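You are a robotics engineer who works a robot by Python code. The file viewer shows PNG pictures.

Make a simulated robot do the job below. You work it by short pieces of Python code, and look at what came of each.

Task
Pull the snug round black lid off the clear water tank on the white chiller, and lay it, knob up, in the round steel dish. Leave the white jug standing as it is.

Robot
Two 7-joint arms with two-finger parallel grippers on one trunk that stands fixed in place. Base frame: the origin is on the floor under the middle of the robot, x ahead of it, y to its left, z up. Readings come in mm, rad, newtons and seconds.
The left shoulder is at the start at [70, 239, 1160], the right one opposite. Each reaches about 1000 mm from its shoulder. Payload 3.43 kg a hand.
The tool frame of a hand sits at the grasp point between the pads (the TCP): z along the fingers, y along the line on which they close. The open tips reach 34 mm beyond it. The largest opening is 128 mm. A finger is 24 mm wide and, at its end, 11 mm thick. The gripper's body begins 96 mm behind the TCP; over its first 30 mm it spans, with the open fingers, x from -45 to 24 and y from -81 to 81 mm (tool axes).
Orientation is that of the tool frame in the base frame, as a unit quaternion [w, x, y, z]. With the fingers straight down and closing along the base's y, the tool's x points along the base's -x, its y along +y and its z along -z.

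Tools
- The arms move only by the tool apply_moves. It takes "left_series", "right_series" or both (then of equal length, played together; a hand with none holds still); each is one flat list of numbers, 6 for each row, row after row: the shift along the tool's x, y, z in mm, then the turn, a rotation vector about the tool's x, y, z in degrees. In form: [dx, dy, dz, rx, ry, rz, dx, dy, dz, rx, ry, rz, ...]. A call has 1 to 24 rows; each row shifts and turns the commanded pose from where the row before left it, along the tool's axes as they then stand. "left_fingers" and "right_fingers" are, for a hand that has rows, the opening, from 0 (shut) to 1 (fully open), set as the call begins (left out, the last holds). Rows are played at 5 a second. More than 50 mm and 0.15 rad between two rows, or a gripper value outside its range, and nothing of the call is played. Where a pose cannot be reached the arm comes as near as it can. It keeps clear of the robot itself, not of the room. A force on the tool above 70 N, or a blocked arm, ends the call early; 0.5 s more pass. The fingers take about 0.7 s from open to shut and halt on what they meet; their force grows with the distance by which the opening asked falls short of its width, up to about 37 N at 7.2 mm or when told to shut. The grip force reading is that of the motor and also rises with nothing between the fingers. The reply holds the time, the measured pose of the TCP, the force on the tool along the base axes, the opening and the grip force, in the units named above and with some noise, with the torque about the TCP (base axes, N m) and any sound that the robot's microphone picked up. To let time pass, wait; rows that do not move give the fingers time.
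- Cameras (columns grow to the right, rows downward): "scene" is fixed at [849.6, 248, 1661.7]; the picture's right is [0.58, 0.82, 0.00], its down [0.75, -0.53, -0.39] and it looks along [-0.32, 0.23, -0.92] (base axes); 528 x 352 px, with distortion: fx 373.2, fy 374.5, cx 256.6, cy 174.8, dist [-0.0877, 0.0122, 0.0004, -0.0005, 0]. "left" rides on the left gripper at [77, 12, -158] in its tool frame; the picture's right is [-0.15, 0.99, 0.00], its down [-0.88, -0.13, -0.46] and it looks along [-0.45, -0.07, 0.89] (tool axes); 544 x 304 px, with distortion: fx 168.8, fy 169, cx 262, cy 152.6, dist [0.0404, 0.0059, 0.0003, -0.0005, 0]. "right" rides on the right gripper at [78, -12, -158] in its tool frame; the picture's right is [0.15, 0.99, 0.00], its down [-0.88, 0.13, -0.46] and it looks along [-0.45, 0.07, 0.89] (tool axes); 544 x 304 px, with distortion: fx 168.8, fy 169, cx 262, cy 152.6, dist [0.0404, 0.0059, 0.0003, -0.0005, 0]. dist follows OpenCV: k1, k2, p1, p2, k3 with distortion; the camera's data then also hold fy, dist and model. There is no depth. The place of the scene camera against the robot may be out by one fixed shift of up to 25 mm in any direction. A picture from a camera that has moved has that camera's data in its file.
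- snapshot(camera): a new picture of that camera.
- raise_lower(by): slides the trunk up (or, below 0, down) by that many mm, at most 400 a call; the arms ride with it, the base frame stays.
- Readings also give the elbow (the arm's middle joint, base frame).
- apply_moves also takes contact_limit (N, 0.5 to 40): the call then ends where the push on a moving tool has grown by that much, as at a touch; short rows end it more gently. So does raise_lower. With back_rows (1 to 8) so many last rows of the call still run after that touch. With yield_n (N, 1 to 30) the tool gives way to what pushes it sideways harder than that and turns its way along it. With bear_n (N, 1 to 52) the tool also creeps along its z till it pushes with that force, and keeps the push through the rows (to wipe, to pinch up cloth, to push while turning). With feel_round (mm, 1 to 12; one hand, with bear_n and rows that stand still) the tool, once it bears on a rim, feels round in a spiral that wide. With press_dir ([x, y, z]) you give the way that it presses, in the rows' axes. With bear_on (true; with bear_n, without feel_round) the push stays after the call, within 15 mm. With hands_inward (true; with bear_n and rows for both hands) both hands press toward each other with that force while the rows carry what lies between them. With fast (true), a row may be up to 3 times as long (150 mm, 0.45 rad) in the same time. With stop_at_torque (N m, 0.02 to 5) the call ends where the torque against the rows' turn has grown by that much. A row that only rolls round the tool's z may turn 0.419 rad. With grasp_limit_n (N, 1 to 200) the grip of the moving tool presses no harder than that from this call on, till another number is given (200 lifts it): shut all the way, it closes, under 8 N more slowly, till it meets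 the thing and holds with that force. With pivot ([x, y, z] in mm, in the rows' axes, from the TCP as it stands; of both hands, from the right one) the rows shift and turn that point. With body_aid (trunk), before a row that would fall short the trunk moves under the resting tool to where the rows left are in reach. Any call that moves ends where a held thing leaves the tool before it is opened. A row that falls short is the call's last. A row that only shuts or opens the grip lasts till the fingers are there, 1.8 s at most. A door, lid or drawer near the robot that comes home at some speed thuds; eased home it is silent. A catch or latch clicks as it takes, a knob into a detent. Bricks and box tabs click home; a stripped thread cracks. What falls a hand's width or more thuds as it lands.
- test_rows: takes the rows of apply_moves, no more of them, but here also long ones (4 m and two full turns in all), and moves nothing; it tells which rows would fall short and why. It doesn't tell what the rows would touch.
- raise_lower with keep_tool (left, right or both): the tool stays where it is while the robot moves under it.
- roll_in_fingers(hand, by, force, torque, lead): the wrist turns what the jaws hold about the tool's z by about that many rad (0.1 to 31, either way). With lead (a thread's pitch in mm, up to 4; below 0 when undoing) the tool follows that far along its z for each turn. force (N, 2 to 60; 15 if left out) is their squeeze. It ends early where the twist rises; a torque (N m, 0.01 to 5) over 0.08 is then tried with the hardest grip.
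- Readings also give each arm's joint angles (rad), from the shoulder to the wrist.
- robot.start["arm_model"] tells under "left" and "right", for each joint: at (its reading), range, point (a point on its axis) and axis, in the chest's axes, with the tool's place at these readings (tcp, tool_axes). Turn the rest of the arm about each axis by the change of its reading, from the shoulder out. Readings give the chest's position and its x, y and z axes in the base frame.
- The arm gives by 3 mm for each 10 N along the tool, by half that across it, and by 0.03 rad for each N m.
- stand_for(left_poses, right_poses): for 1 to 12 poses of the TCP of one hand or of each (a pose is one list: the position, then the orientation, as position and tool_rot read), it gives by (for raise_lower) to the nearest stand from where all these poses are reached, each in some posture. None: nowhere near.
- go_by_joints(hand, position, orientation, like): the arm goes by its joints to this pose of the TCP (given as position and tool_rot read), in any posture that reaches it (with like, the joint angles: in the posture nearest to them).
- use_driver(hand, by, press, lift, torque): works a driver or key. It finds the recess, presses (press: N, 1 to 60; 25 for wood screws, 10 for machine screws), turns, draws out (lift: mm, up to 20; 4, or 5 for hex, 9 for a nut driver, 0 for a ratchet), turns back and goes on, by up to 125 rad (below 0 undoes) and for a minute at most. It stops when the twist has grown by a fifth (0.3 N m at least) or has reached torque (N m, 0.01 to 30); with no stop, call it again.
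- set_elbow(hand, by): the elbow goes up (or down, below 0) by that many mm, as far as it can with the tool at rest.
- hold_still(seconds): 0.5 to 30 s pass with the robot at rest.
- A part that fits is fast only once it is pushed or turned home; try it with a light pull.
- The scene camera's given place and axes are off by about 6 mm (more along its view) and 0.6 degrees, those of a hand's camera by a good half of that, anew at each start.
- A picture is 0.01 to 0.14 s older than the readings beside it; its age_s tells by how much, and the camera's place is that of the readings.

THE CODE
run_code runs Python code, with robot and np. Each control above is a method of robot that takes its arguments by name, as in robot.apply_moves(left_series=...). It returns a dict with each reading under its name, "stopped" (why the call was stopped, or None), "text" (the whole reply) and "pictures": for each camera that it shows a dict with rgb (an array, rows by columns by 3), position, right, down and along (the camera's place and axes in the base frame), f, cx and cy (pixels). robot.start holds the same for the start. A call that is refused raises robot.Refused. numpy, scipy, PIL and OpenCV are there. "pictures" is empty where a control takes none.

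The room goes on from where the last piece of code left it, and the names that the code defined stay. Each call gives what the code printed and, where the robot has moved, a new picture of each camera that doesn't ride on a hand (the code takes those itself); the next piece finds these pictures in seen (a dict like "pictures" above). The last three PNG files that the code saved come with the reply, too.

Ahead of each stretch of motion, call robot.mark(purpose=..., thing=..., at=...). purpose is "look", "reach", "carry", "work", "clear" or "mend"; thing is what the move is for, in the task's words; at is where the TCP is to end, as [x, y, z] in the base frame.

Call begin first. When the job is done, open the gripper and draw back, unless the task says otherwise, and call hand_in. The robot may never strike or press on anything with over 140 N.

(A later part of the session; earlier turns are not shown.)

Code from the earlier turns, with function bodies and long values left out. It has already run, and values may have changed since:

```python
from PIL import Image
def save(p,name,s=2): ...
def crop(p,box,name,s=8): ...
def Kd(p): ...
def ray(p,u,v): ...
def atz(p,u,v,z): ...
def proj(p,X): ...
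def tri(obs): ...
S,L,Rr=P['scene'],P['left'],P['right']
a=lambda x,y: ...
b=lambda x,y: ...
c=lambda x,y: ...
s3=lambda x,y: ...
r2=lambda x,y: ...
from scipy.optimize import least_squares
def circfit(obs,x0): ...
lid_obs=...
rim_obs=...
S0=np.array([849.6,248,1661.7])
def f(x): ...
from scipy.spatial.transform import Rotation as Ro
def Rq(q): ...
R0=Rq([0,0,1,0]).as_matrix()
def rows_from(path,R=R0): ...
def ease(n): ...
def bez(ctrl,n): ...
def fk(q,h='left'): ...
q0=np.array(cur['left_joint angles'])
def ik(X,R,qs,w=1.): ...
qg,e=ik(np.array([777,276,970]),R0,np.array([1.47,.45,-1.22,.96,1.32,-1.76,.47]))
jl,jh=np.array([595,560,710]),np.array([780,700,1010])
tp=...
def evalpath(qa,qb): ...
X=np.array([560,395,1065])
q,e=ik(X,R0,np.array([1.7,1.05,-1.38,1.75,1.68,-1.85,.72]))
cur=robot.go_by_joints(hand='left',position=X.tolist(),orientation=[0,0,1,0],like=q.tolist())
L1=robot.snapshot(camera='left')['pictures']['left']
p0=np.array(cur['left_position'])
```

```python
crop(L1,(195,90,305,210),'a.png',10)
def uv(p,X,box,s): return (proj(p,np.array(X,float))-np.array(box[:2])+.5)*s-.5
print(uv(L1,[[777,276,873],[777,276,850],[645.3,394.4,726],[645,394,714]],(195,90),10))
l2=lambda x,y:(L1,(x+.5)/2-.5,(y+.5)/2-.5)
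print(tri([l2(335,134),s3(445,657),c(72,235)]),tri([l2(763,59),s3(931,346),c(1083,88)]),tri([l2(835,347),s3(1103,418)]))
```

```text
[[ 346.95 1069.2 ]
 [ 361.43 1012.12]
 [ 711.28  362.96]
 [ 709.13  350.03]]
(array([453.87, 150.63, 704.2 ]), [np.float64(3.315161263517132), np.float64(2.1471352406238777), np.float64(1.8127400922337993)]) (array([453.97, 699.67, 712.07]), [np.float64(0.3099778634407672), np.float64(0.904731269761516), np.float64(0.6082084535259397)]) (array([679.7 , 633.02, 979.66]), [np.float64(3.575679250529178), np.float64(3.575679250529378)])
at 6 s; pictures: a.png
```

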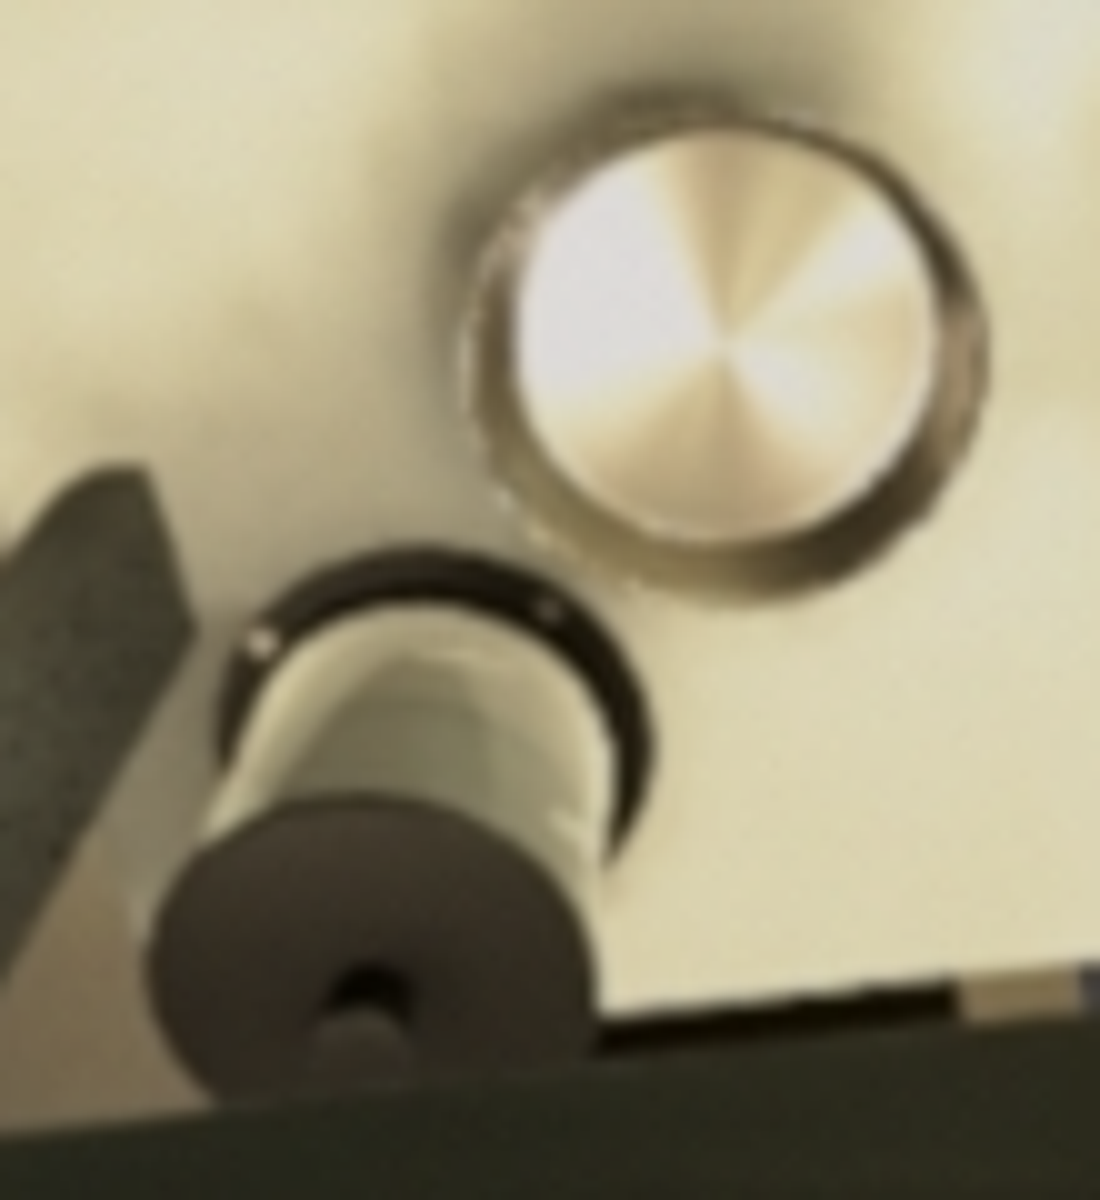

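```python
cmd=np.array([560.5,395,1065.])
def go(ctrl,n,**k):
    global cur,cmd
    path=bez([cmd]+ctrl,n)
    cur=robot.apply_moves(left_series=rows_from(path),**k);cmd=path[-1];show()
def show():
    print('\n'.join(l for l in cur['text'].split('\n') if not l.startswith(('right','chest','trunk'))))
robot.mark(purpose='reach',thing='knob of the black lid',at=[776,278,887])
go([[690,325,1050],[776,278,1010],[776,278,935]],12,left_fingers=0.5)
L2=robot.snapshot(camera='left')['pictures']['left'];save(L2,'left.png')
R2=robot.snapshot(camera='right')['pictures']['right'];crop(R2,(290,100,544,304),'b.png',5)
crop(L2,(190,80,340,210),'a.png',8)
print(uv(L2,[[776,278,873],[776,278,850]],(190,80),8))
```

```text
time_s: 8.6
left_position: [774.4, 277.0, 935.9]
left_tool_rot: [-0.001, -0.001, 1.0, -0.001]
left_ft_force: [0.4, -0.6, 0.2]
left_torque: [0.03, -0.01, 0.0]
left_finger_gap: 64.5
left_gripper_force: 0.0
left_joint angles: [1.56, 0.499, -1.497, 1.021, 1.527, -1.623, 0.524]
left_elbow: [462.0, 415.4, 1158.8]
left joints allow a turn about the tool's z of: [3.491, -2.443]
[[583.07 406.41]
 [583.   364.71]]
at 9 s; pictures: scene, left.png, b.png, a.png
```

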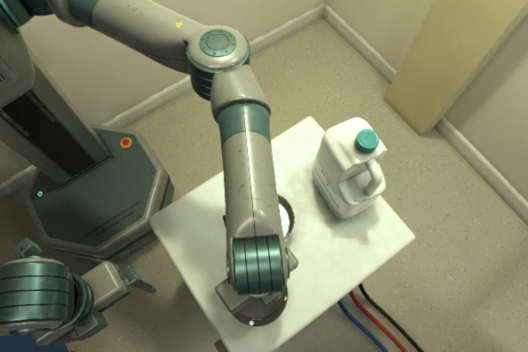

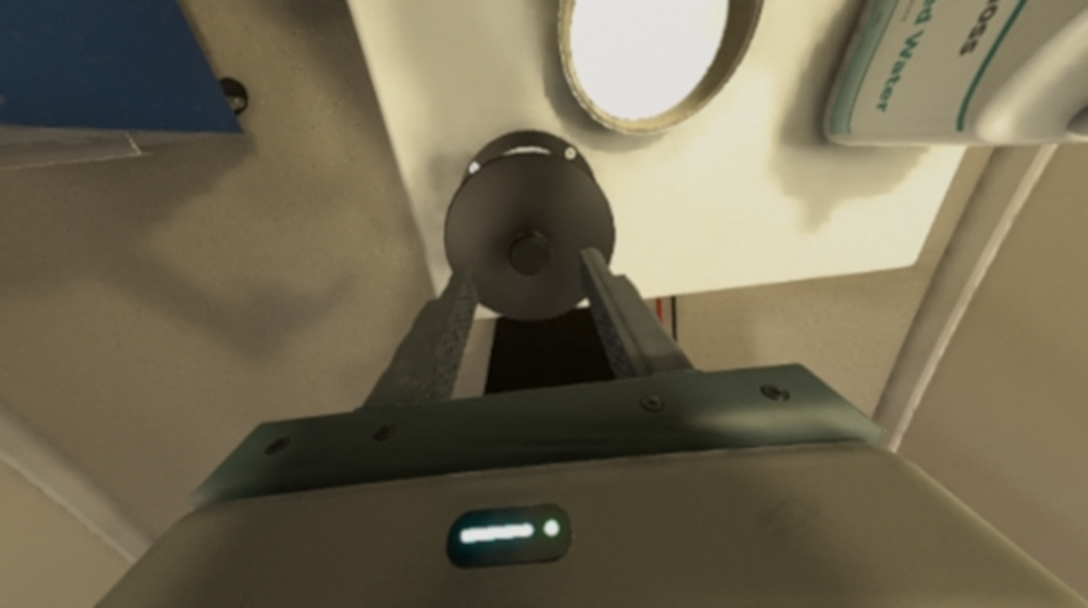

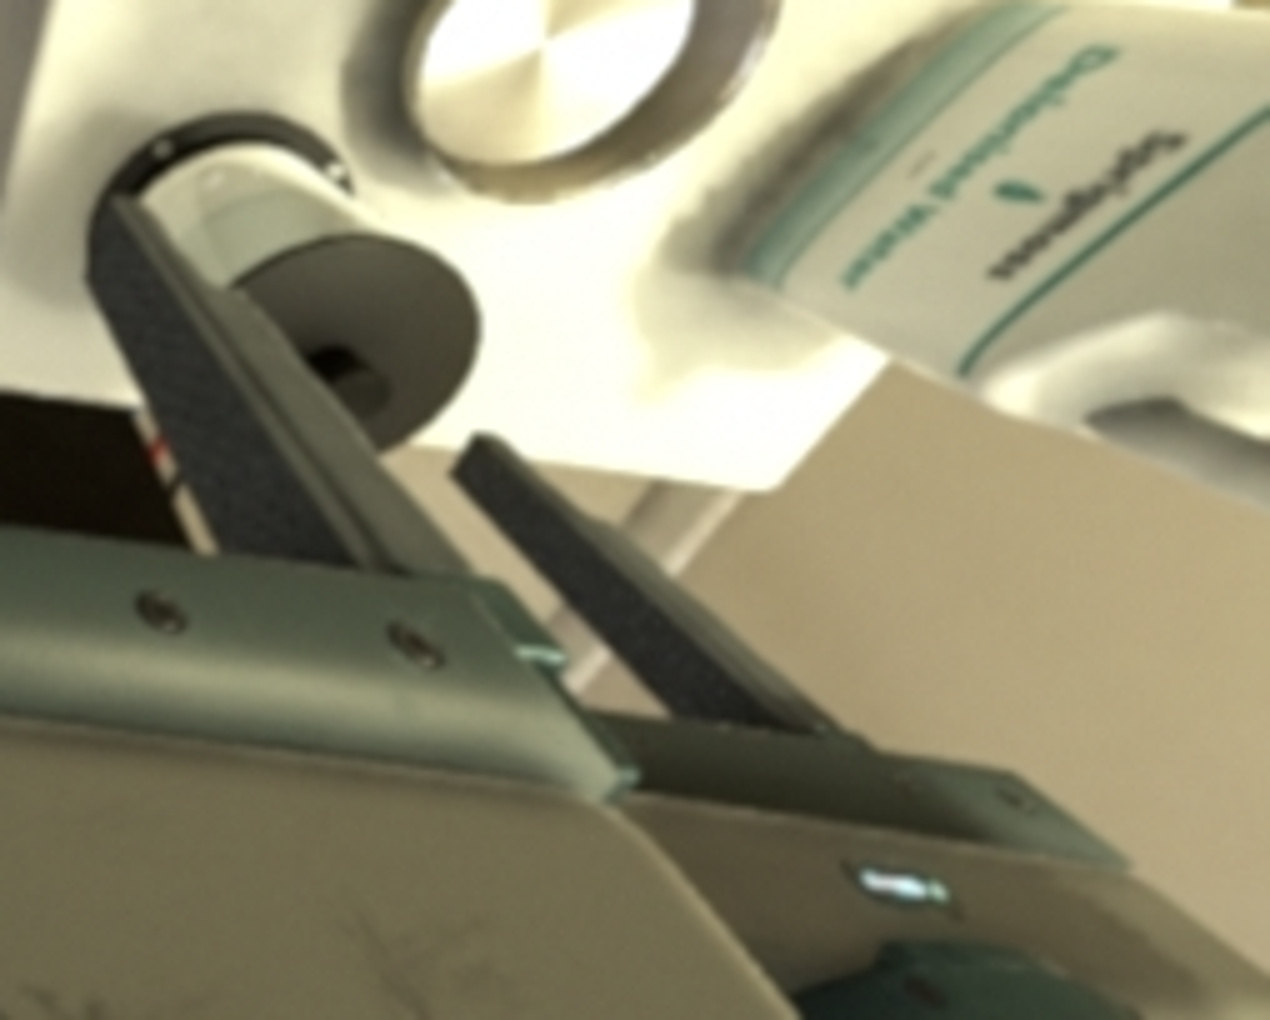

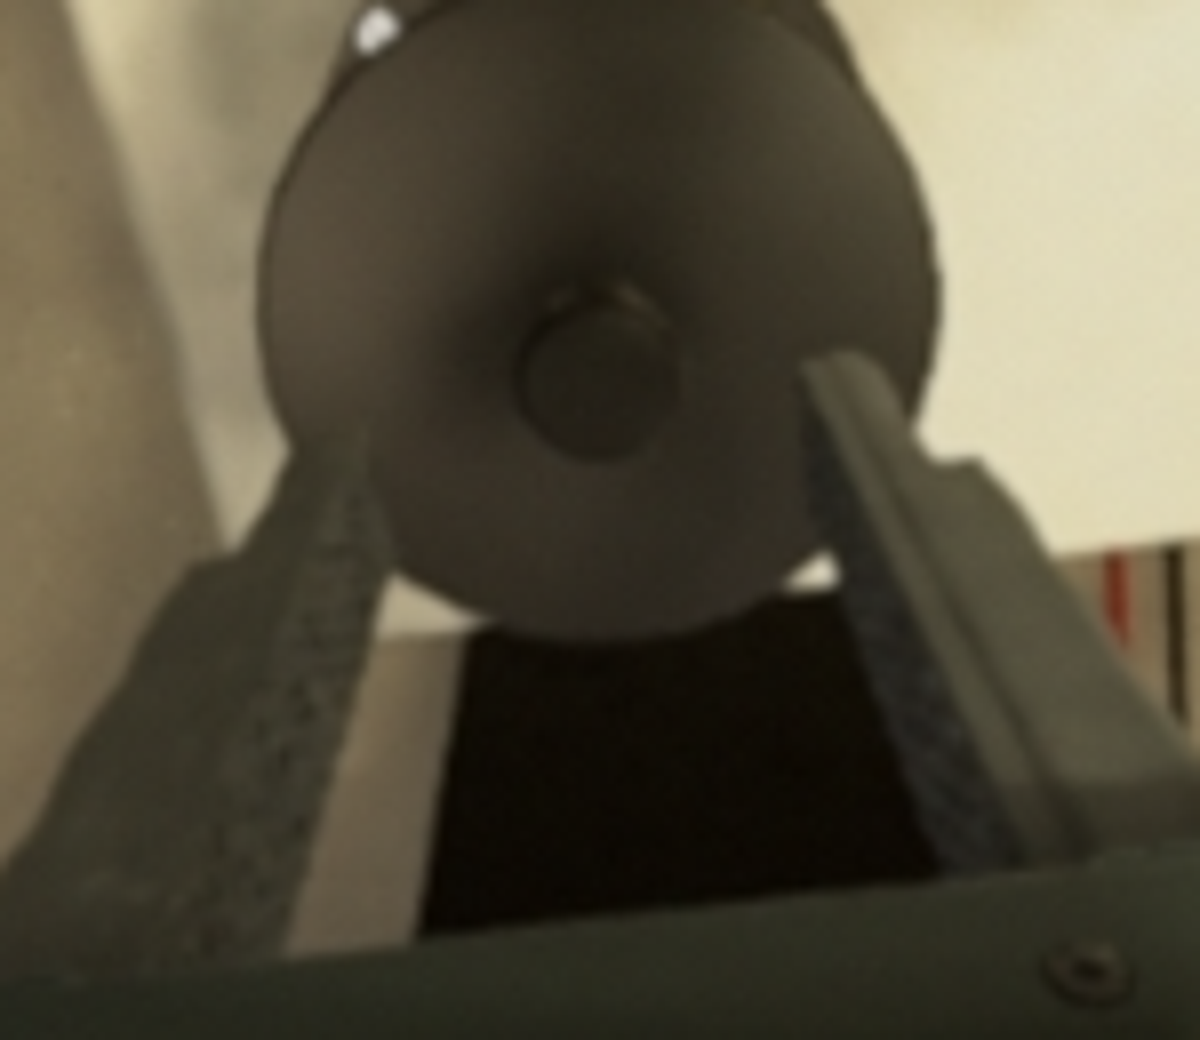

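```python
d=lambda x,y:(L1,195+(x+.5)/10-.5,90+(y+.5)/10-.5)
e_=lambda x,y:(L2,190+(x+.5)/8-.5,80+(y+.5)/8-.5)
m2=lambda x,y:(L2,(x+.5)/2-.5,(y+.5)/2-.5)
g=lambda x,y:(R2,290+(x+.5)/5-.5,100+(y+.5)/5-.5)
T2=np.array(cur['left_position']);RT2=Rq(cur['left_tool_rot']).as_matrix()
print(uv(L2,[T2+RT2@np.array([x,y,34]) for x in(11,-11) for y in(32.2,-32.2)],(190,80),8))
print(uv(R2,[T2+RT2@np.array([x,32.2,34]) for x in(11,-11)],(290,100),5))
S['position']=S0.copy()
for p,k in((S,0),(L,1),(L1,1),(L2,1),(Rr,2),(R2,2)):p['k']=k
def cray(o,x):
    p,u,v=o;oo,w=ray(p,u,v);y=x[6*p['k']:6*p['k']+6]
    return oo+y[:3],Ro.from_rotvec(np.radians(y[3:])).apply(w),p['f']
PT={'dish':[b(762,344),c(588,485),a(452,335),d(724,347)],'c1':[s3(445,657),c(72,235),l2(335,134)],'c2':[s3(931,346),c(1083,88),l2(763,59)],'c3':[s3(1247,711),b(1078,968),m2(914,266)],
'knob':[a(397,778),g(360,393),d(362,1058),e_(603,385)]}
CI={'lid':lid_obs+[d(145,965),d(210,845),d(360,793),d(520,850),d(597,1010),d(210,1103),e_(257,290),e_(290,440),e_(480,622),e_(600,642),e_(785,585),e_(940,290),e_(900,145),e_(320,110)],
'rim':rim_obs+[d(460,360),d(740,606),d(992,360),d(910,175),d(720,108),d(540,185),d(920,530),m2(558,30),m2(580,105),m2(640,135),m2(715,97),m2(758,25)],
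'floor':[a(450,163),a(280,330),a(625,335),a(570,210),b(700,510),b(850,460),b(975,260),b(930,165),c(590,570),c(695,490),d(516,335),d(720,541),d(937,335),d(730,130)]}
known=[(T2+RT2@np.array([0,32.2,34]),e_(804,442)),(T2+RT2@np.array([0,-32.2,34]),e_(377,498)),(T2+RT2@np.array([0,32.2,34]),g(462,453)),(np.array([403.3,558-69,1053.5]),s3(712,190)),(np.array([403.3,558+69,1053.5]),s3(877,98))]
def F(x):
    r=[];i=18
    def pe(X,o):
        oo,w,f=cray(o,x);return list(np.cross(X-oo,w)/np.linalg.norm(X-oo)*f/.5)
    for n,obs in PT.items():
        for o in obs:r+=pe(x[i:i+3],o)
        i+=3
    for n,obs in CI.items():
        y=x[i:i+4];i+=4
        for o in obs:
            oo,w,f=cray(o,x);t=(y[2]-oo[2])/w[2];r.append((np.linalg.norm((oo+t*w)[:2]-y[:2])-y[3])/t*f/.5)
    for X,o in known:r+=pe(X,o)
    r+=list(x[:18]/np.array([15,15,15,.5,.5,.5]+[3,3,3,.35,.35,.35]*2))
    return r
x0=np.r_[np.zeros(18),645,394,720,454,150,710,454,700,710,907,700,710,777,277,873,777,277,850,63,645,394,755,76,645,394,720,65]
r=least_squares(F,x0,loss='soft_l1');XB=r.x
sd=np.sqrt(np.diag(np.linalg.inv(r.jac.T@r.jac)))
print(XB[:18].reshape(3,6));print(XB[18:33].reshape(-1,3),sd[18:33].reshape(-1,3));print(XB[33:].reshape(-1,4),sd[33:].reshape(-1,4));print(np.std(r.fun),np.abs(r.fun).max())
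```

```text
[[780.71 362.28]
 [351.33 422.52]
 [791.68 498.76]
 [382.47 553.44]]
[[496.43 423.47]
 [469.33 467.76]]
[[-15.21 -14.89   3.7   -0.31  -0.75   0.33]
 [ -2.27  -1.63   0.87  -0.08  -0.02   0.28]
 [ -4.63   0.46   2.09   0.14   0.02   0.4 ]]
[[639.49 396.34 730.53]
 [452.95 152.55 711.6 ]
 [450.42 696.77 715.82]
 [898.1  701.24 715.08]
 [770.26 280.34 874.8 ]] [[1.5  1.56 3.09]
 [1.63 2.2  4.34]
 [1.89 2.39 4.38]
 [2.63 3.91 4.73]
 [1.02 0.86 2.28]]
[[770.22 279.96 851.1   62.79]
 [638.27 396.86 757.36  75.97]
 [638.17 397.55 732.4   63.34]] [[0.91 0.79 1.93 0.38]
 [1.07 1.25 2.42 0.39]
 [1.33 1.39 2.79 0.68]]
0.6682296593590795 2.644692853820746
at 9 s; pictures: none, as the robot has not moved
```

```python
robot.mark(purpose='reach',thing='knob of the black lid',at=[770.5,280.2,887.5])
go([[771.5,280.8,915],[771.5,280.8,887.5]],6,contact_limit=5)
L3=robot.snapshot(camera='left')['pictures']['left'];crop(L3,(190,70,340,210),'a.png',8)
R3=robot.snapshot(camera='right')['pictures']['right'];crop(R3,(310,130,420,220),'b.png',10)
```

```text
time_s: 10.9
left_position: [771.3, 280.3, 889.6]
left_tool_rot: [-0.001, -0.001, 1.0, -0.001]
left_ft_force: [0.0, 1.4, 2.4]
left_torque: [0.11, -0.01, 0.0]
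left_finger_gap: 64.5
left_gripper_force: 0.7
left_joint angles: [1.494, 0.511, -1.494, 1.042, 1.492, -1.566, 0.531]
left_elbow: [457.8, 421.3, 1130.7]
left joints allow a turn about the tool's z of: [3.491, -2.443]
at 11 s; pictures: scene, a.png, b.png
```

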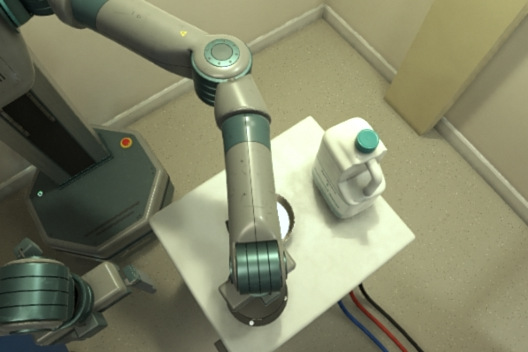

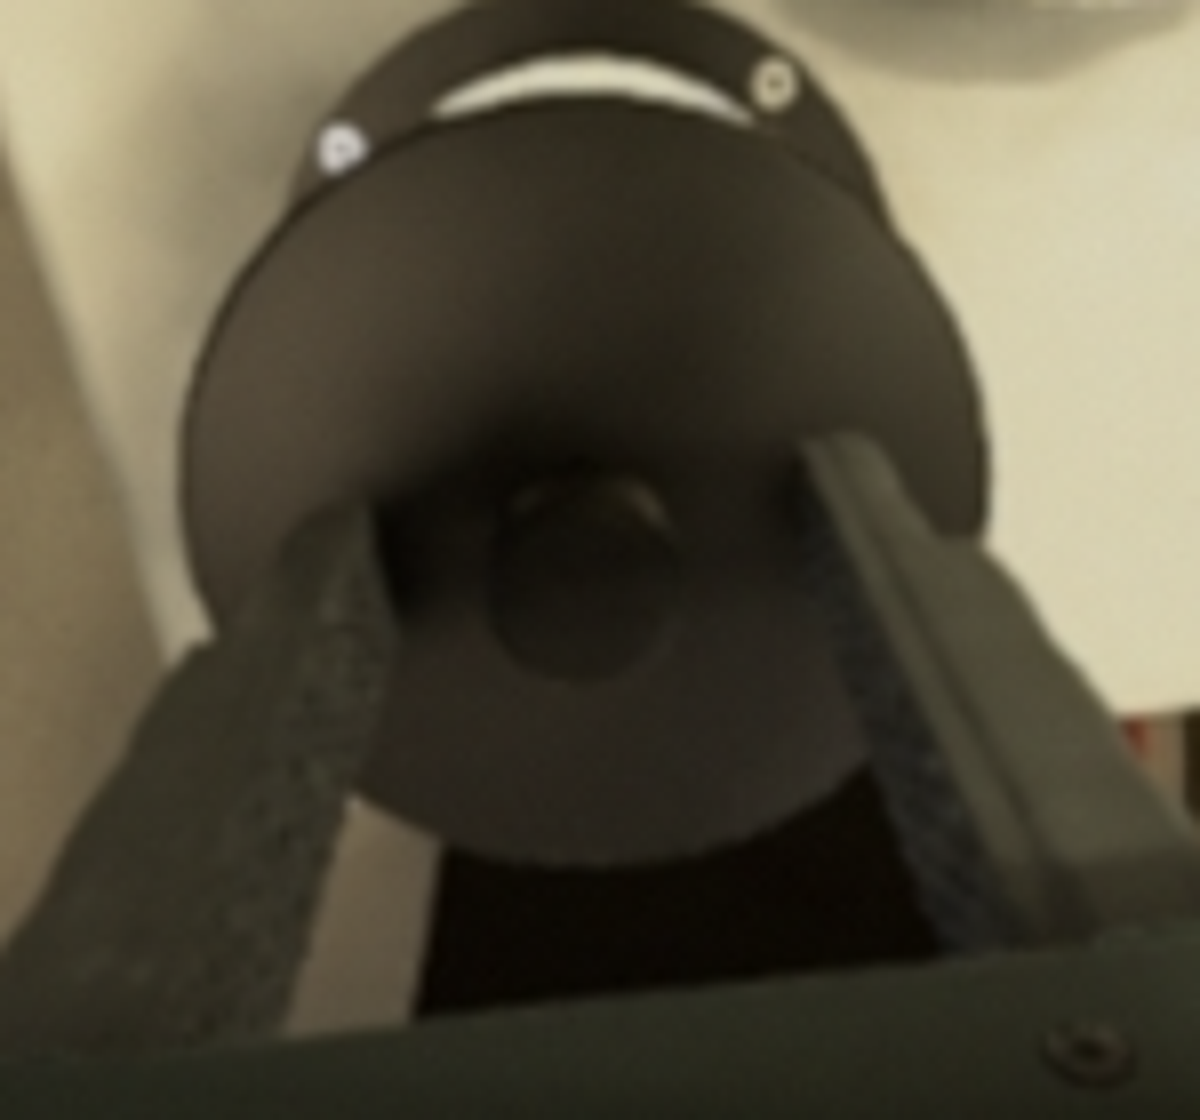

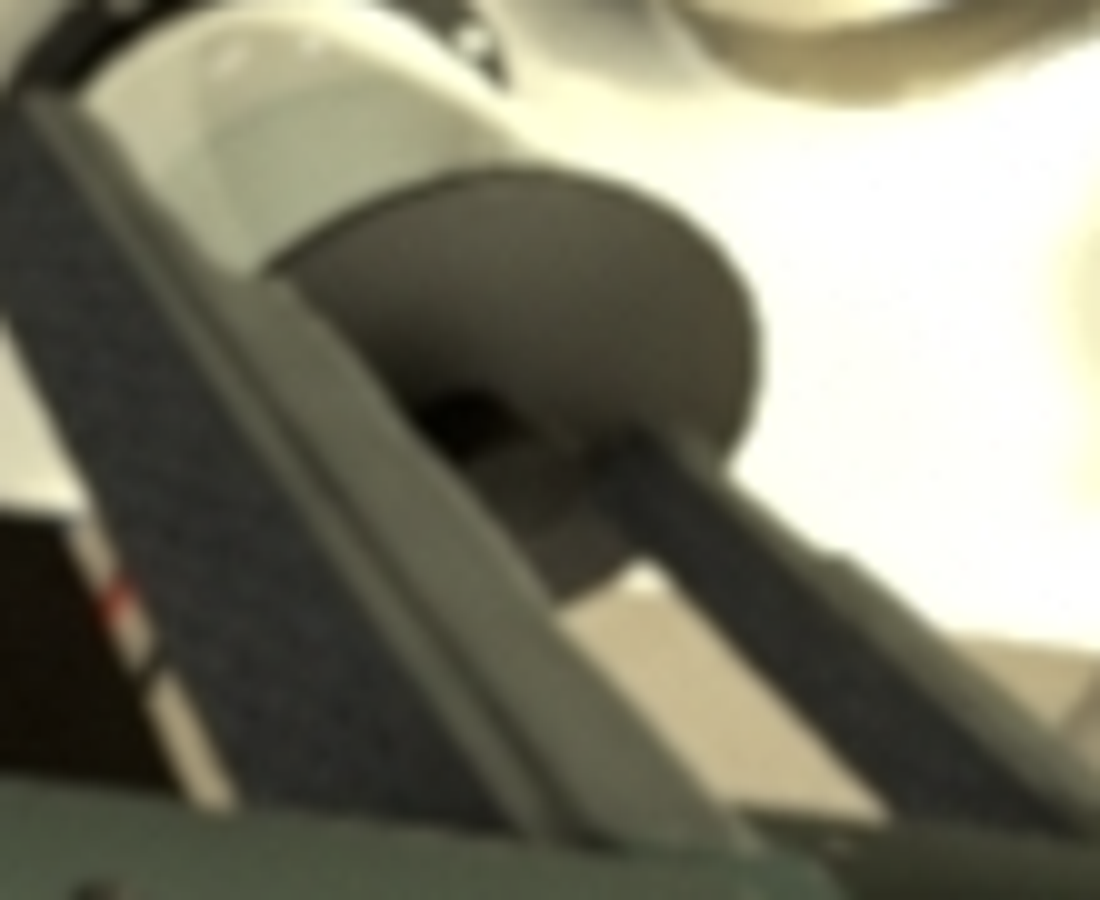

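```python
robot.mark(purpose='reach',thing='knob of the black lid',at=[771,280.2,890.5])
cur=robot.apply_moves(left_series=[0.3,-0.3,-2,0,0,0]+[0]*6*4,left_fingers=0);cmd=cmd+[-.3,-.3,2];show()
L4=robot.snapshot(camera='left')['pictures']['left'];crop(L4,(190,70,340,210),'a.png',6)
```

```text
time_s: 12.5
left_position: [770.1, 280.2, 890.2]
left_tool_rot: [-0.001, -0.001, 1.0, 0.0]
left_ft_force: [0.6, -0.4, 1.2]
left_mean force: [0.09, 0.23, 0.7]
left_torque: [0.13, 0.1, -0.02]
left_finger_gap: 27.6
left_gripper_force: 36.8
left_joint angles: [1.494, 0.513, -1.494, 1.045, 1.491, -1.569, 0.534]
left_elbow: [458.2, 419.2, 1133.5]
left joints allow a turn about the tool's z of: [3.491, -2.443]
at 13 s; pictures: scene, a.png
```

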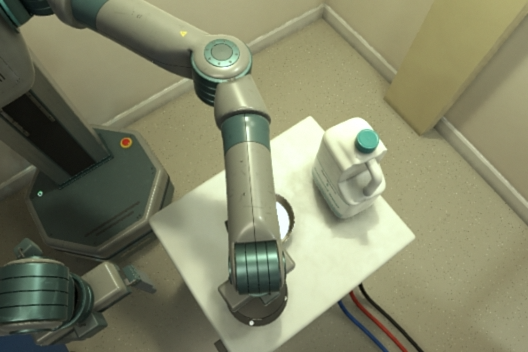

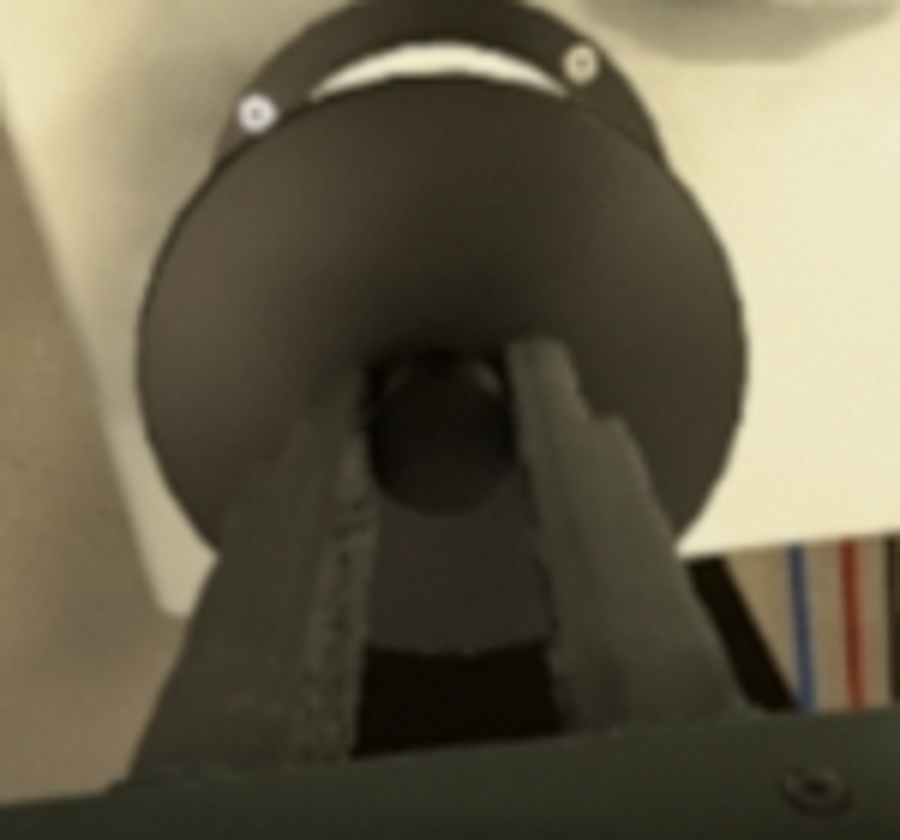

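```python
robot.mark(purpose='work',thing='black lid, pulled off the water tank',at=[770.5,280.2,945])
st=[1.5,2,2,2,2,2.5,3,3,4,4,4,5,5,5,5,5]
cur=robot.apply_moves(left_series=[v for s in st for v in (0,0,-s,0,0,0)],contact_limit=40);cmd=cmd+[0,0,sum(st)];show();print(cur['stopped'])
L5=robot.snapshot(camera='left')['pictures']['left'];crop(L5,(190,70,340,210),'a.png',6)
R5=robot.snapshot(camera='right')['pictures']['right'];crop(R5,(290,100,450,240),'b.png',7)
```

```text
time_s: 16.2
left_position: [770.1, 281.1, 944.0]
left_tool_rot: [-0.001, -0.001, 1.0, -0.001]
left_ft_force: [0.1, 0.8, -1.2]
left_torque: [-0.02, -0.03, 0.02]
left_finger_gap: 27.6
left_gripper_force: 36.7
left_joint angles: [1.562, 0.511, -1.478, 1.045, 1.518, -1.641, 0.534]
left_elbow: [458.9, 425.1, 1162.9]
left joints allow a turn about the tool's z of: [3.491, -2.443]
None
at 16 s; pictures: scene, a.png, b.png
```

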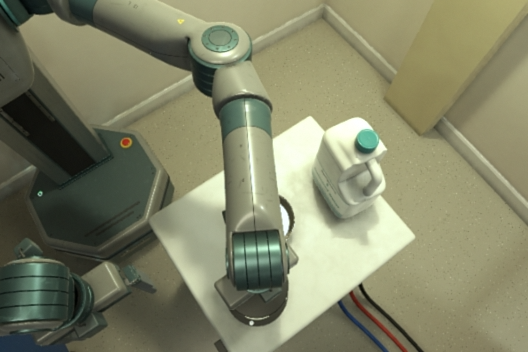

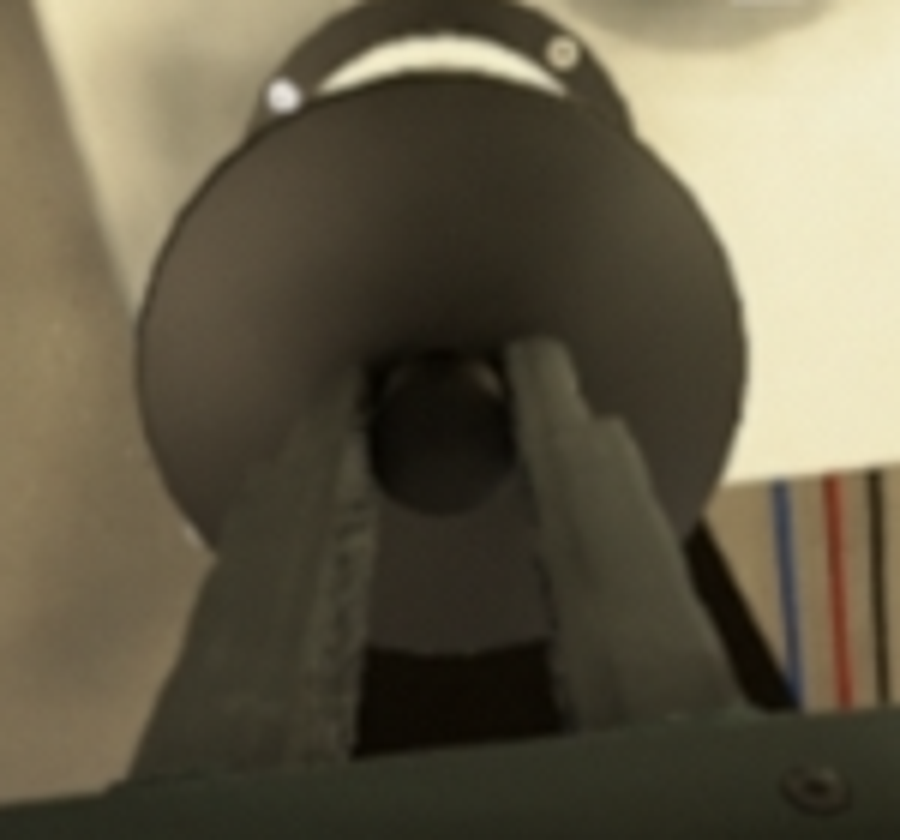

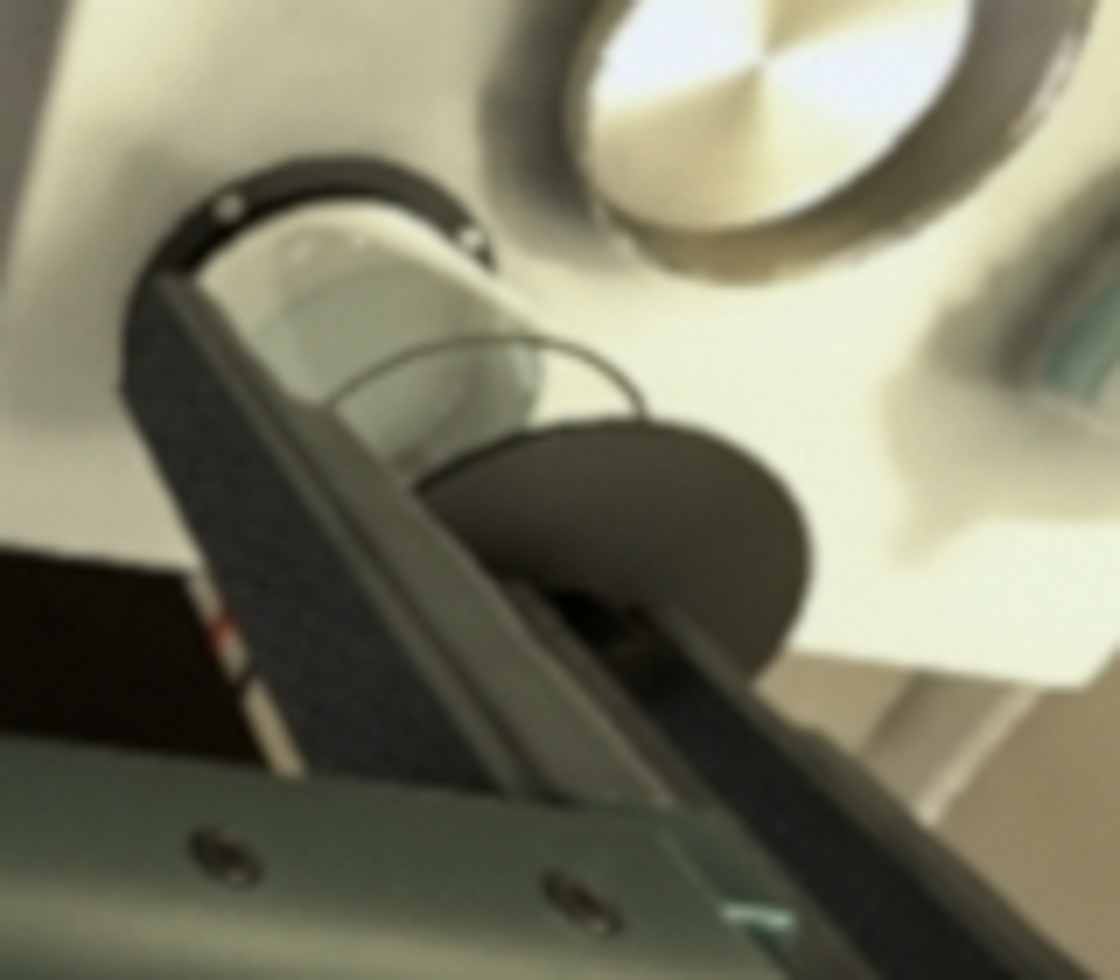

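```python
ctrl=[[680,361,952],[639,397.3,950],[639,397.3,920],[639,397.3,828]]
pp=bez([cmd]+ctrl,13);print(np.c_[np.linalg.norm(pp[:,:2]-[770,280],axis=1),pp[:,2]])
assert all((np.linalg.norm(p[:2]-[770,280])>140) or p[2]>925 for p in pp)
t=robot.test_rows(left_series=rows_from(list(pp)+[[639,397,765]]))['text'];print(t);assert 'every row' in t
robot.mark(purpose='carry',thing='black lid, into the round steel dish',at=[638.5,397,780])
go(ctrl,13)
L6=robot.snapshot(camera='left')['pictures']['left'];crop(L6,(190,60,340,200),'a.png',8)
R6=robot.snapshot(camera='right')['pictures']['right'];crop(R6,(350,55,500,185),'b.png',8)
```

```text
[[  1.3  944.5 ]
 [  3.52 944.74]
 [ 14.81 945.41]
 [ 33.12 946.37]
 [ 57.28 947.31]
 [ 85.89 947.55]
 [117.19 945.53]
 [148.12 936.78]
 [168.42 913.77]
 [174.35 885.87]
 [175.62 861.71]
 [175.82 843.36]
 [175.84 831.9 ]
 [175.84 828.  ]]
every row is in reach
time_s: 19.1
left_position: [639.3, 398.0, 828.0]
left_tool_rot: [-0.001, -0.001, 1.0, -0.001]
left_ft_force: [-0.4, -0.1, -1.1]
left_torque: [0.0, 0.01, 0.0]
left_finger_gap: 27.6
left_gripper_force: 36.8
left_joint angles: [1.381, 0.937, -1.527, 1.56, 1.457, -1.457, 0.63]
left_elbow: [345.1, 566.5, 1107.5]
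left joints allow a turn about the tool's z of: [3.491, -2.269]
at 19 s; pictures: scene, a.png, b.png
```

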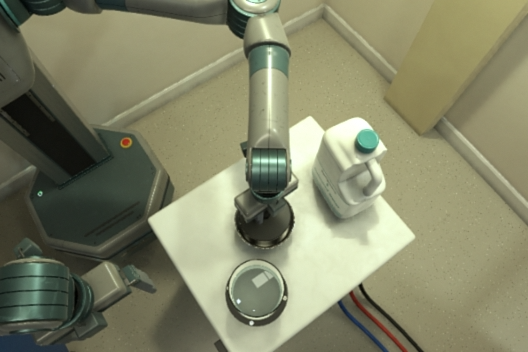

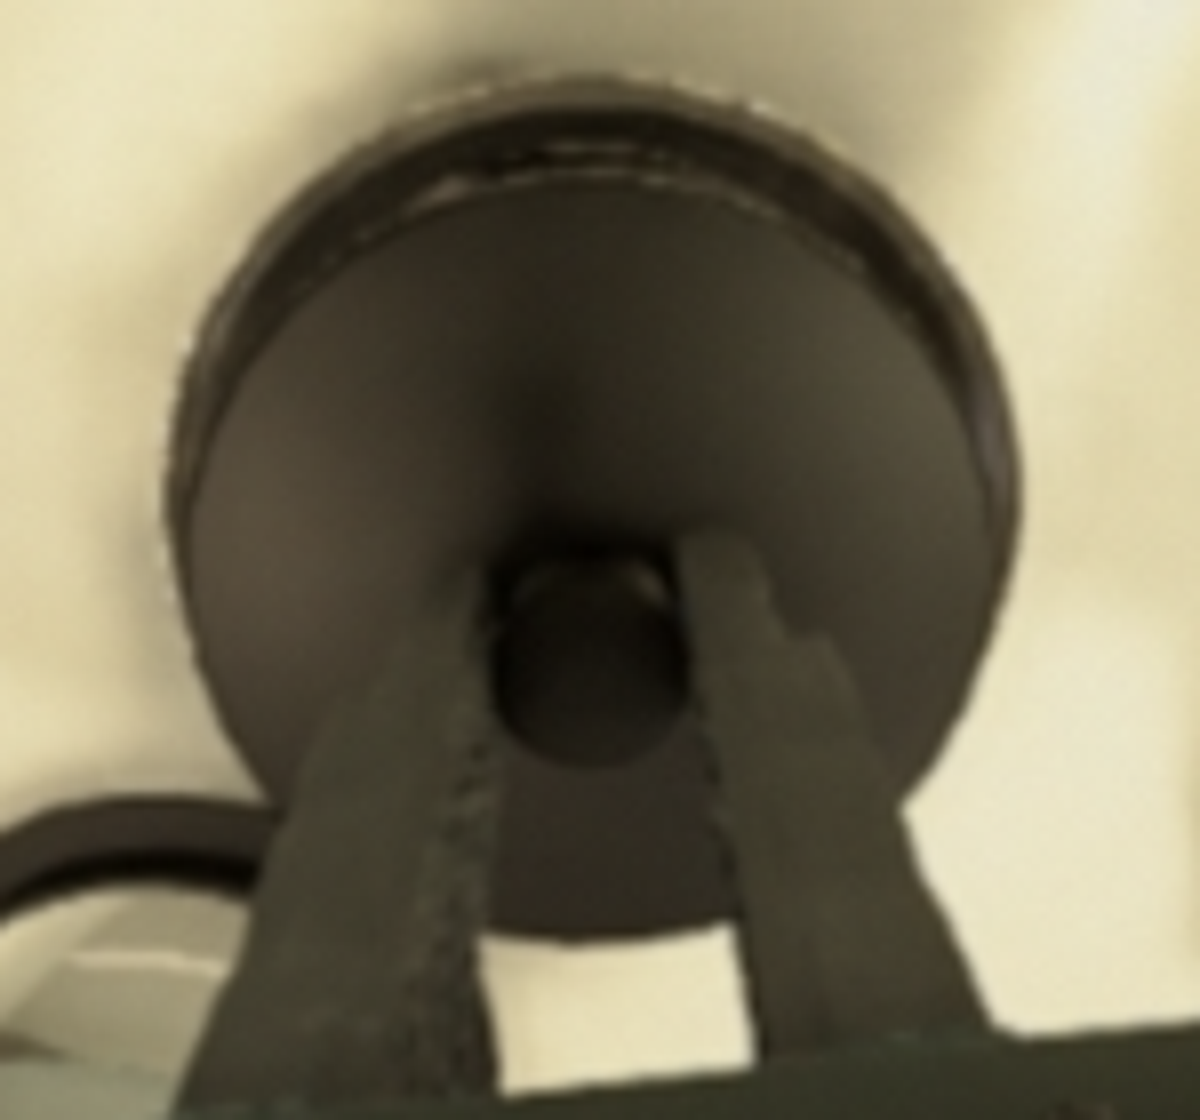

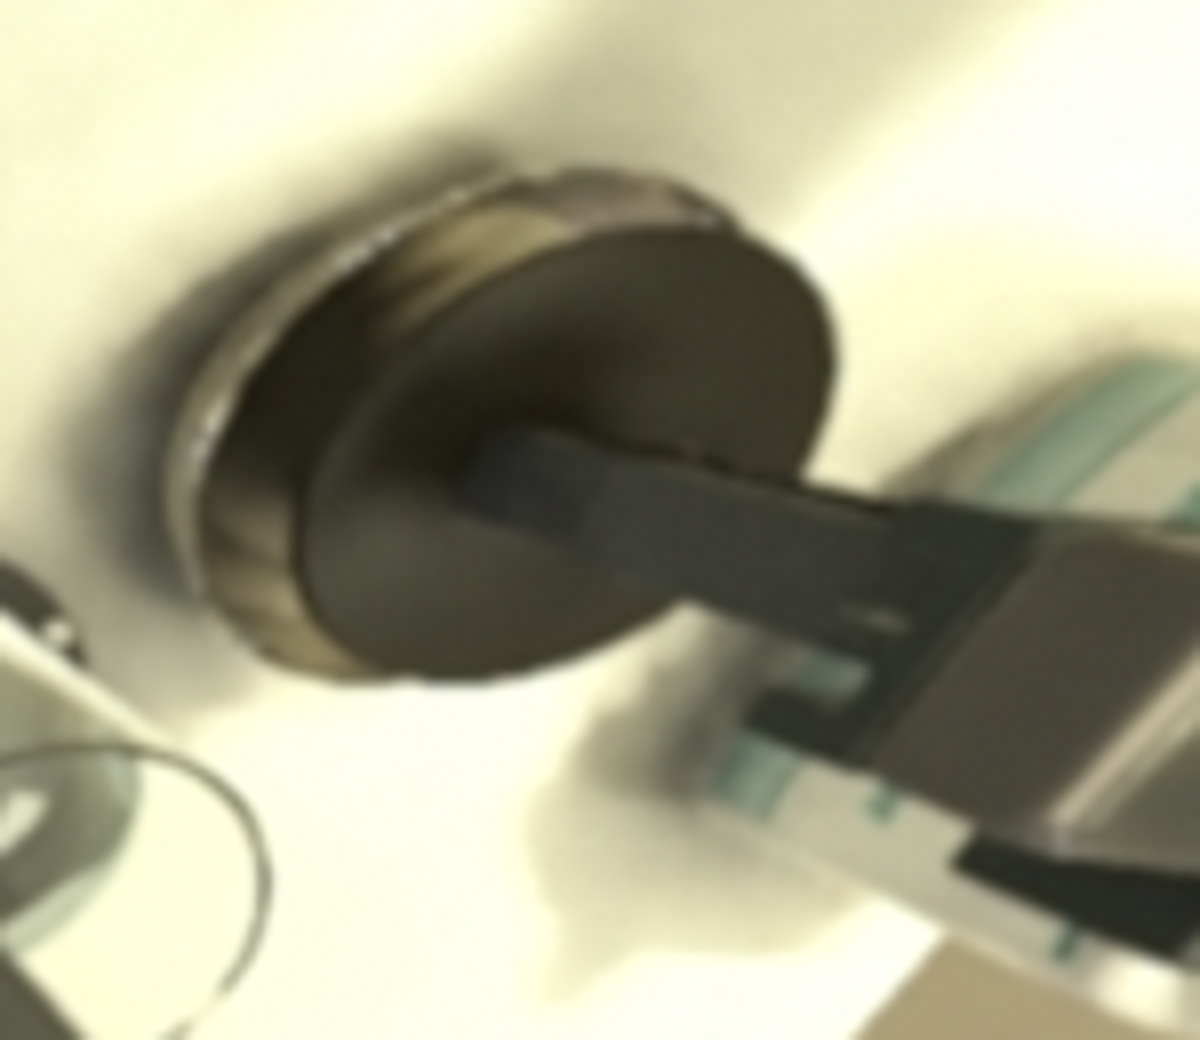

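```python
L6['k']=1;R6['k']=2
h=lambda x,y:(L6,190+(x+.5)/8-.5,60+(y+.5)/8-.5)
j=lambda x,y:(R6,350+(x+.5)/8-.5,55+(y+.5)/8-.5)
def cf(obs,x0):
    def f(y):
        r=[]
        for o in obs:
            oo,w,f_=cray(o,XB);t=(y[2]-oo[2])/w[2];r.append((np.linalg.norm((oo+t*w)[:2]-y[:2])-y[3])/t*f_)
        return r
    r=least_squares(f,x0);return r.x,np.std(r.fun)
print('rim',cf([h(162,500),h(190,350),h(300,190),h(590,73),h(870,172),h(990,330),h(1024,490),h(1003,600)]+rim_obs[8:],[639,397,757,76]))
print('lid',cf([h(183,560),h(230,400),h(400,228),h(600,178),h(800,240),h(950,400),h(995,550),h(903,803),h(600,943),h(270,800),j(295,540),j(450,686),j(600,650),j(838,370),j(790,255),j(670,226),j(450,310)],[639,397,790,63]))
```

```text
rim (array([638.69, 395.37, 757.92,  75.11]), np.float64(0.4495785884597137))
lid (array([637.53, 394.89, 791.22,  61.76]), np.float64(0.32121141764764494))
at 19 s; pictures: none, as the robot has not moved
```

```python
robot.mark(purpose='carry',thing='black lid, into the round steel dish',at=[639.7,398,782])
st=[5]*7+[3,3]+[2]*13
rows=[v for i,s in enumerate(st) for v in (-0.15 if i<4 else 0,0,s,0,0,0)]
cur=robot.apply_moves(left_series=rows,contact_limit=3);show();print(cur['stopped'])
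L7=robot.snapshot(camera='left')['pictures']['left'];crop(L7,(180,50,350,200),'a.png',6)
R7=robot.snapshot(camera='right')['pictures']['right'];crop(R7,(350,55,500,185),'b.png',8)
```

```text
time_s: 22.5
left_position: [638.9, 396.9, 780.8]
left_tool_rot: [0.0, -0.002, 1.0, 0.0]
left_ft_force: [2.2, 0.3, 0.4]
left_torque: [-0.03, -0.02, -0.03]
left_finger_gap: 27.6
left_gripper_force: 36.4
left_joint angles: [1.306, 0.92, -1.532, 1.525, 1.414, -1.388, 0.621]
left_elbow: [343.8, 561.4, 1086.3]
left joints allow a turn about the tool's z of: [3.491, -2.443]
stopped in row 14 (left hand): the force on the tool changed by as much as was asked; the commanded pose now lies on the row's line, as far along as the tool got
stopped in row 14 (left hand): the force on the tool changed by as much as was asked; the commanded pose now lies on the row's line, as far along as the tool got
at 22 s; pictures: scene, a.png, b.png
```

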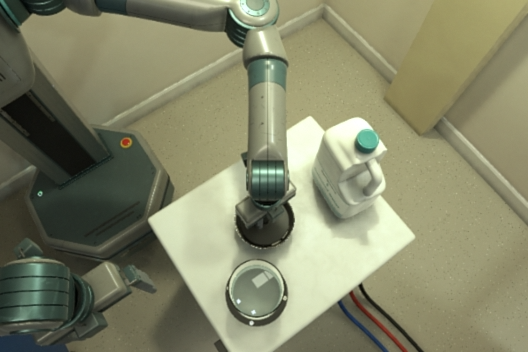

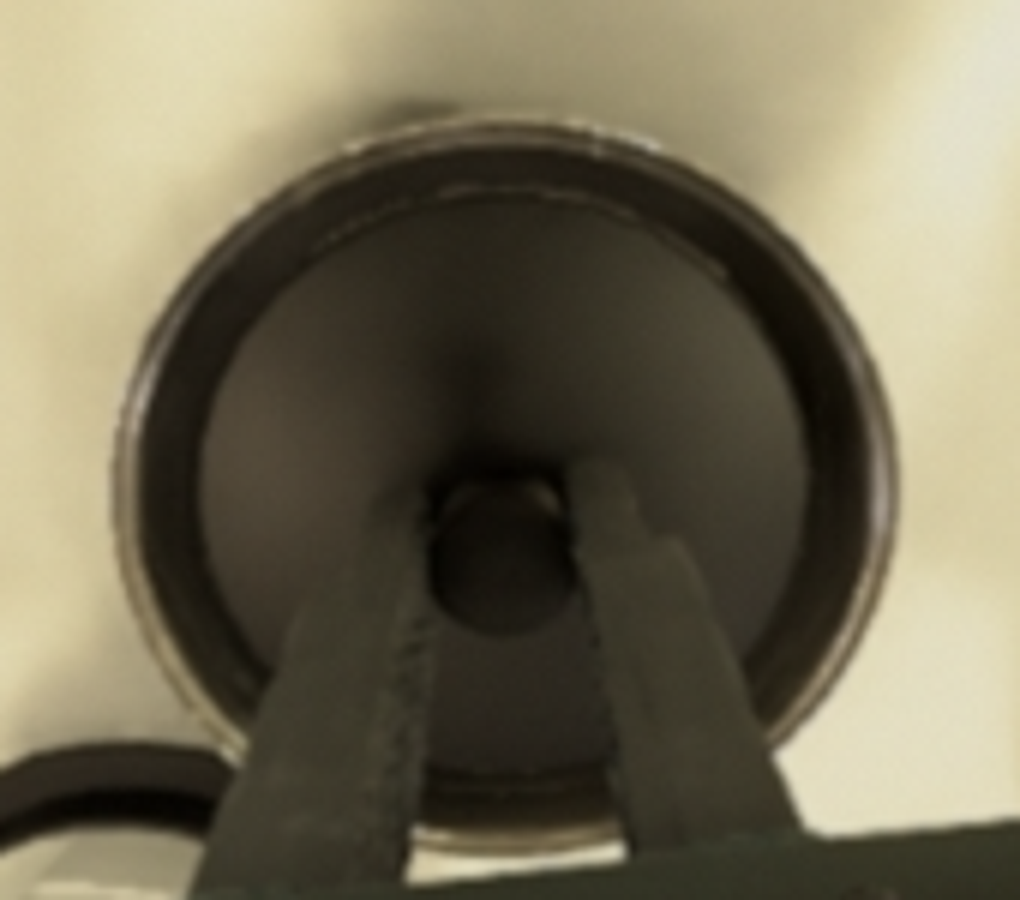

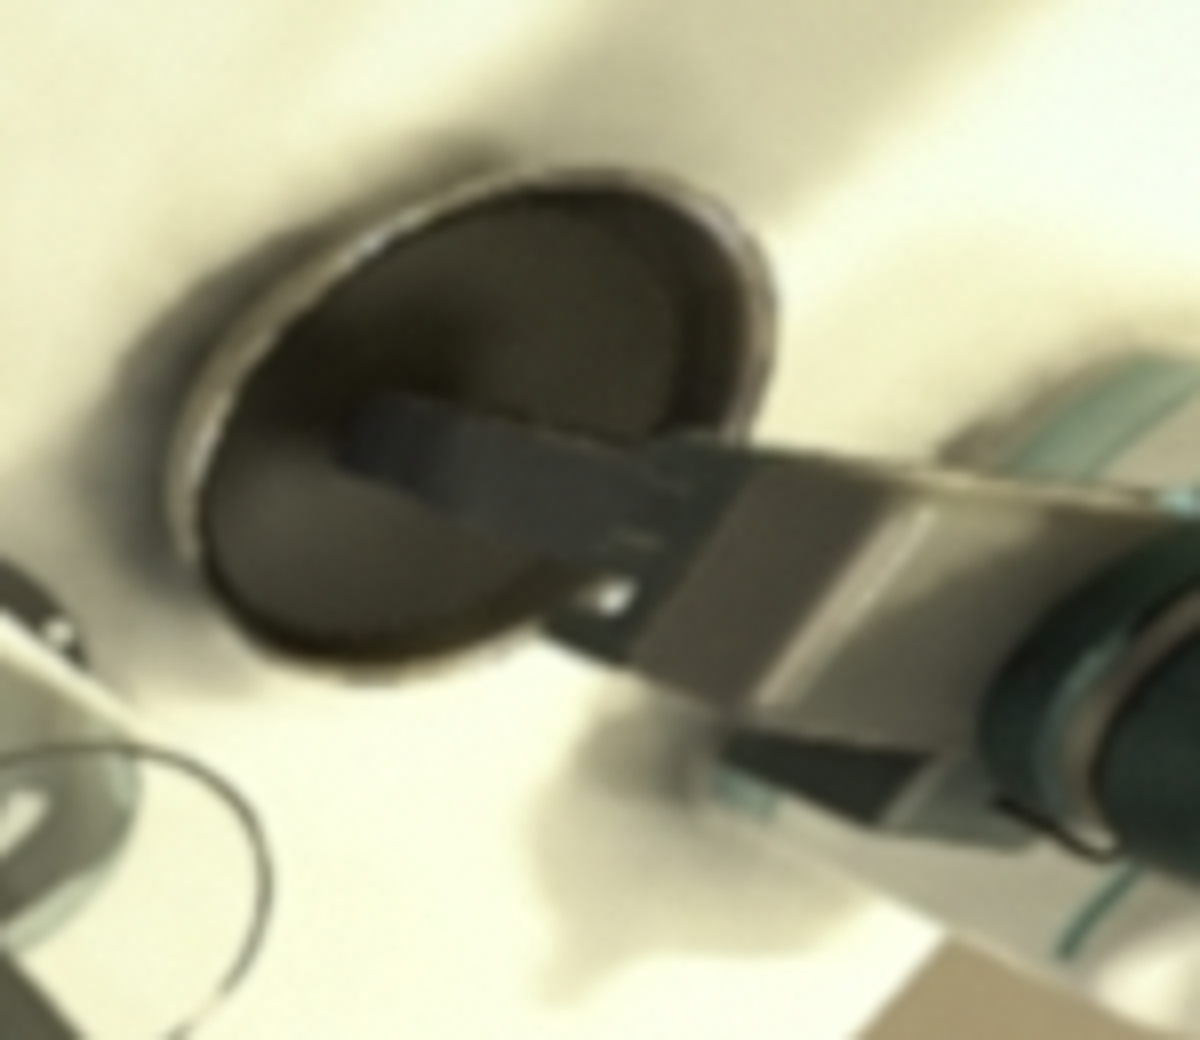

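```python
robot.mark(purpose='clear',thing='black lid in the round steel dish',at=[610,397,960])
cur=robot.apply_moves(left_series=[v for s in (0,0,5,15,25) for v in (0,0,-s,0,0,0)],left_fingers=0.5);show()
assert cur['stopped'] is None and cur['left_finger_gap']>55
cmd=np.array(cur['left_position'])
go([[cmd[0],cmd[1],900],[610,397,960]],6,left_fingers=1)
L8=robot.snapshot(camera='left')['pictures']['left'];save(L8,'left.png')
R8=robot.snapshot(camera='right')['pictures']['right'];crop(R8,(290,55,500,205),'b.png',6)
S8=robot.snapshot(camera='scene')['pictures']['scene']
Image.fromarray(np.hstack([S['rgb'][100:345,190:420],S8['rgb'][100:345,190:420]])).resize((1380,735),Image.BICUBIC).save('a.png')
```

```text
time_s: 24.2
left_position: [638.4, 397.5, 827.2]
left_tool_rot: [0.0, -0.002, 1.0, 0.0]
left_ft_force: [-0.7, -0.5, -0.5]
left_torque: [0.01, 0.01, 0.02]
left_finger_gap: 63.5
left_gripper_force: 0.1
left_joint angles: [1.36, 0.939, -1.499, 1.564, 1.445, -1.466, 0.632]
left_elbow: [343.1, 565.3, 1102.4]
left joints allow a turn about the tool's z of: [3.491, -2.269]
time_s: 25.8
left_position: [611.0, 396.3, 959.8]
left_tool_rot: [0.0, -0.003, 1.0, -0.001]
left_ft_force: [0.3, 0.2, 0.4]
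left_torque: [-0.01, -0.01, 0.0]
left_finger_gap: 128.0
left_gripper_force: 0.2
left_joint angles: [1.546, 1.005, -1.431, 1.698, 1.573, -1.688, 0.698]
left_elbow: [326.4, 584.7, 1158.2]
left joints allow a turn about the tool's z of: [3.665, -2.269]
at 26 s; pictures: scene, left.png, b.png, a.png
```

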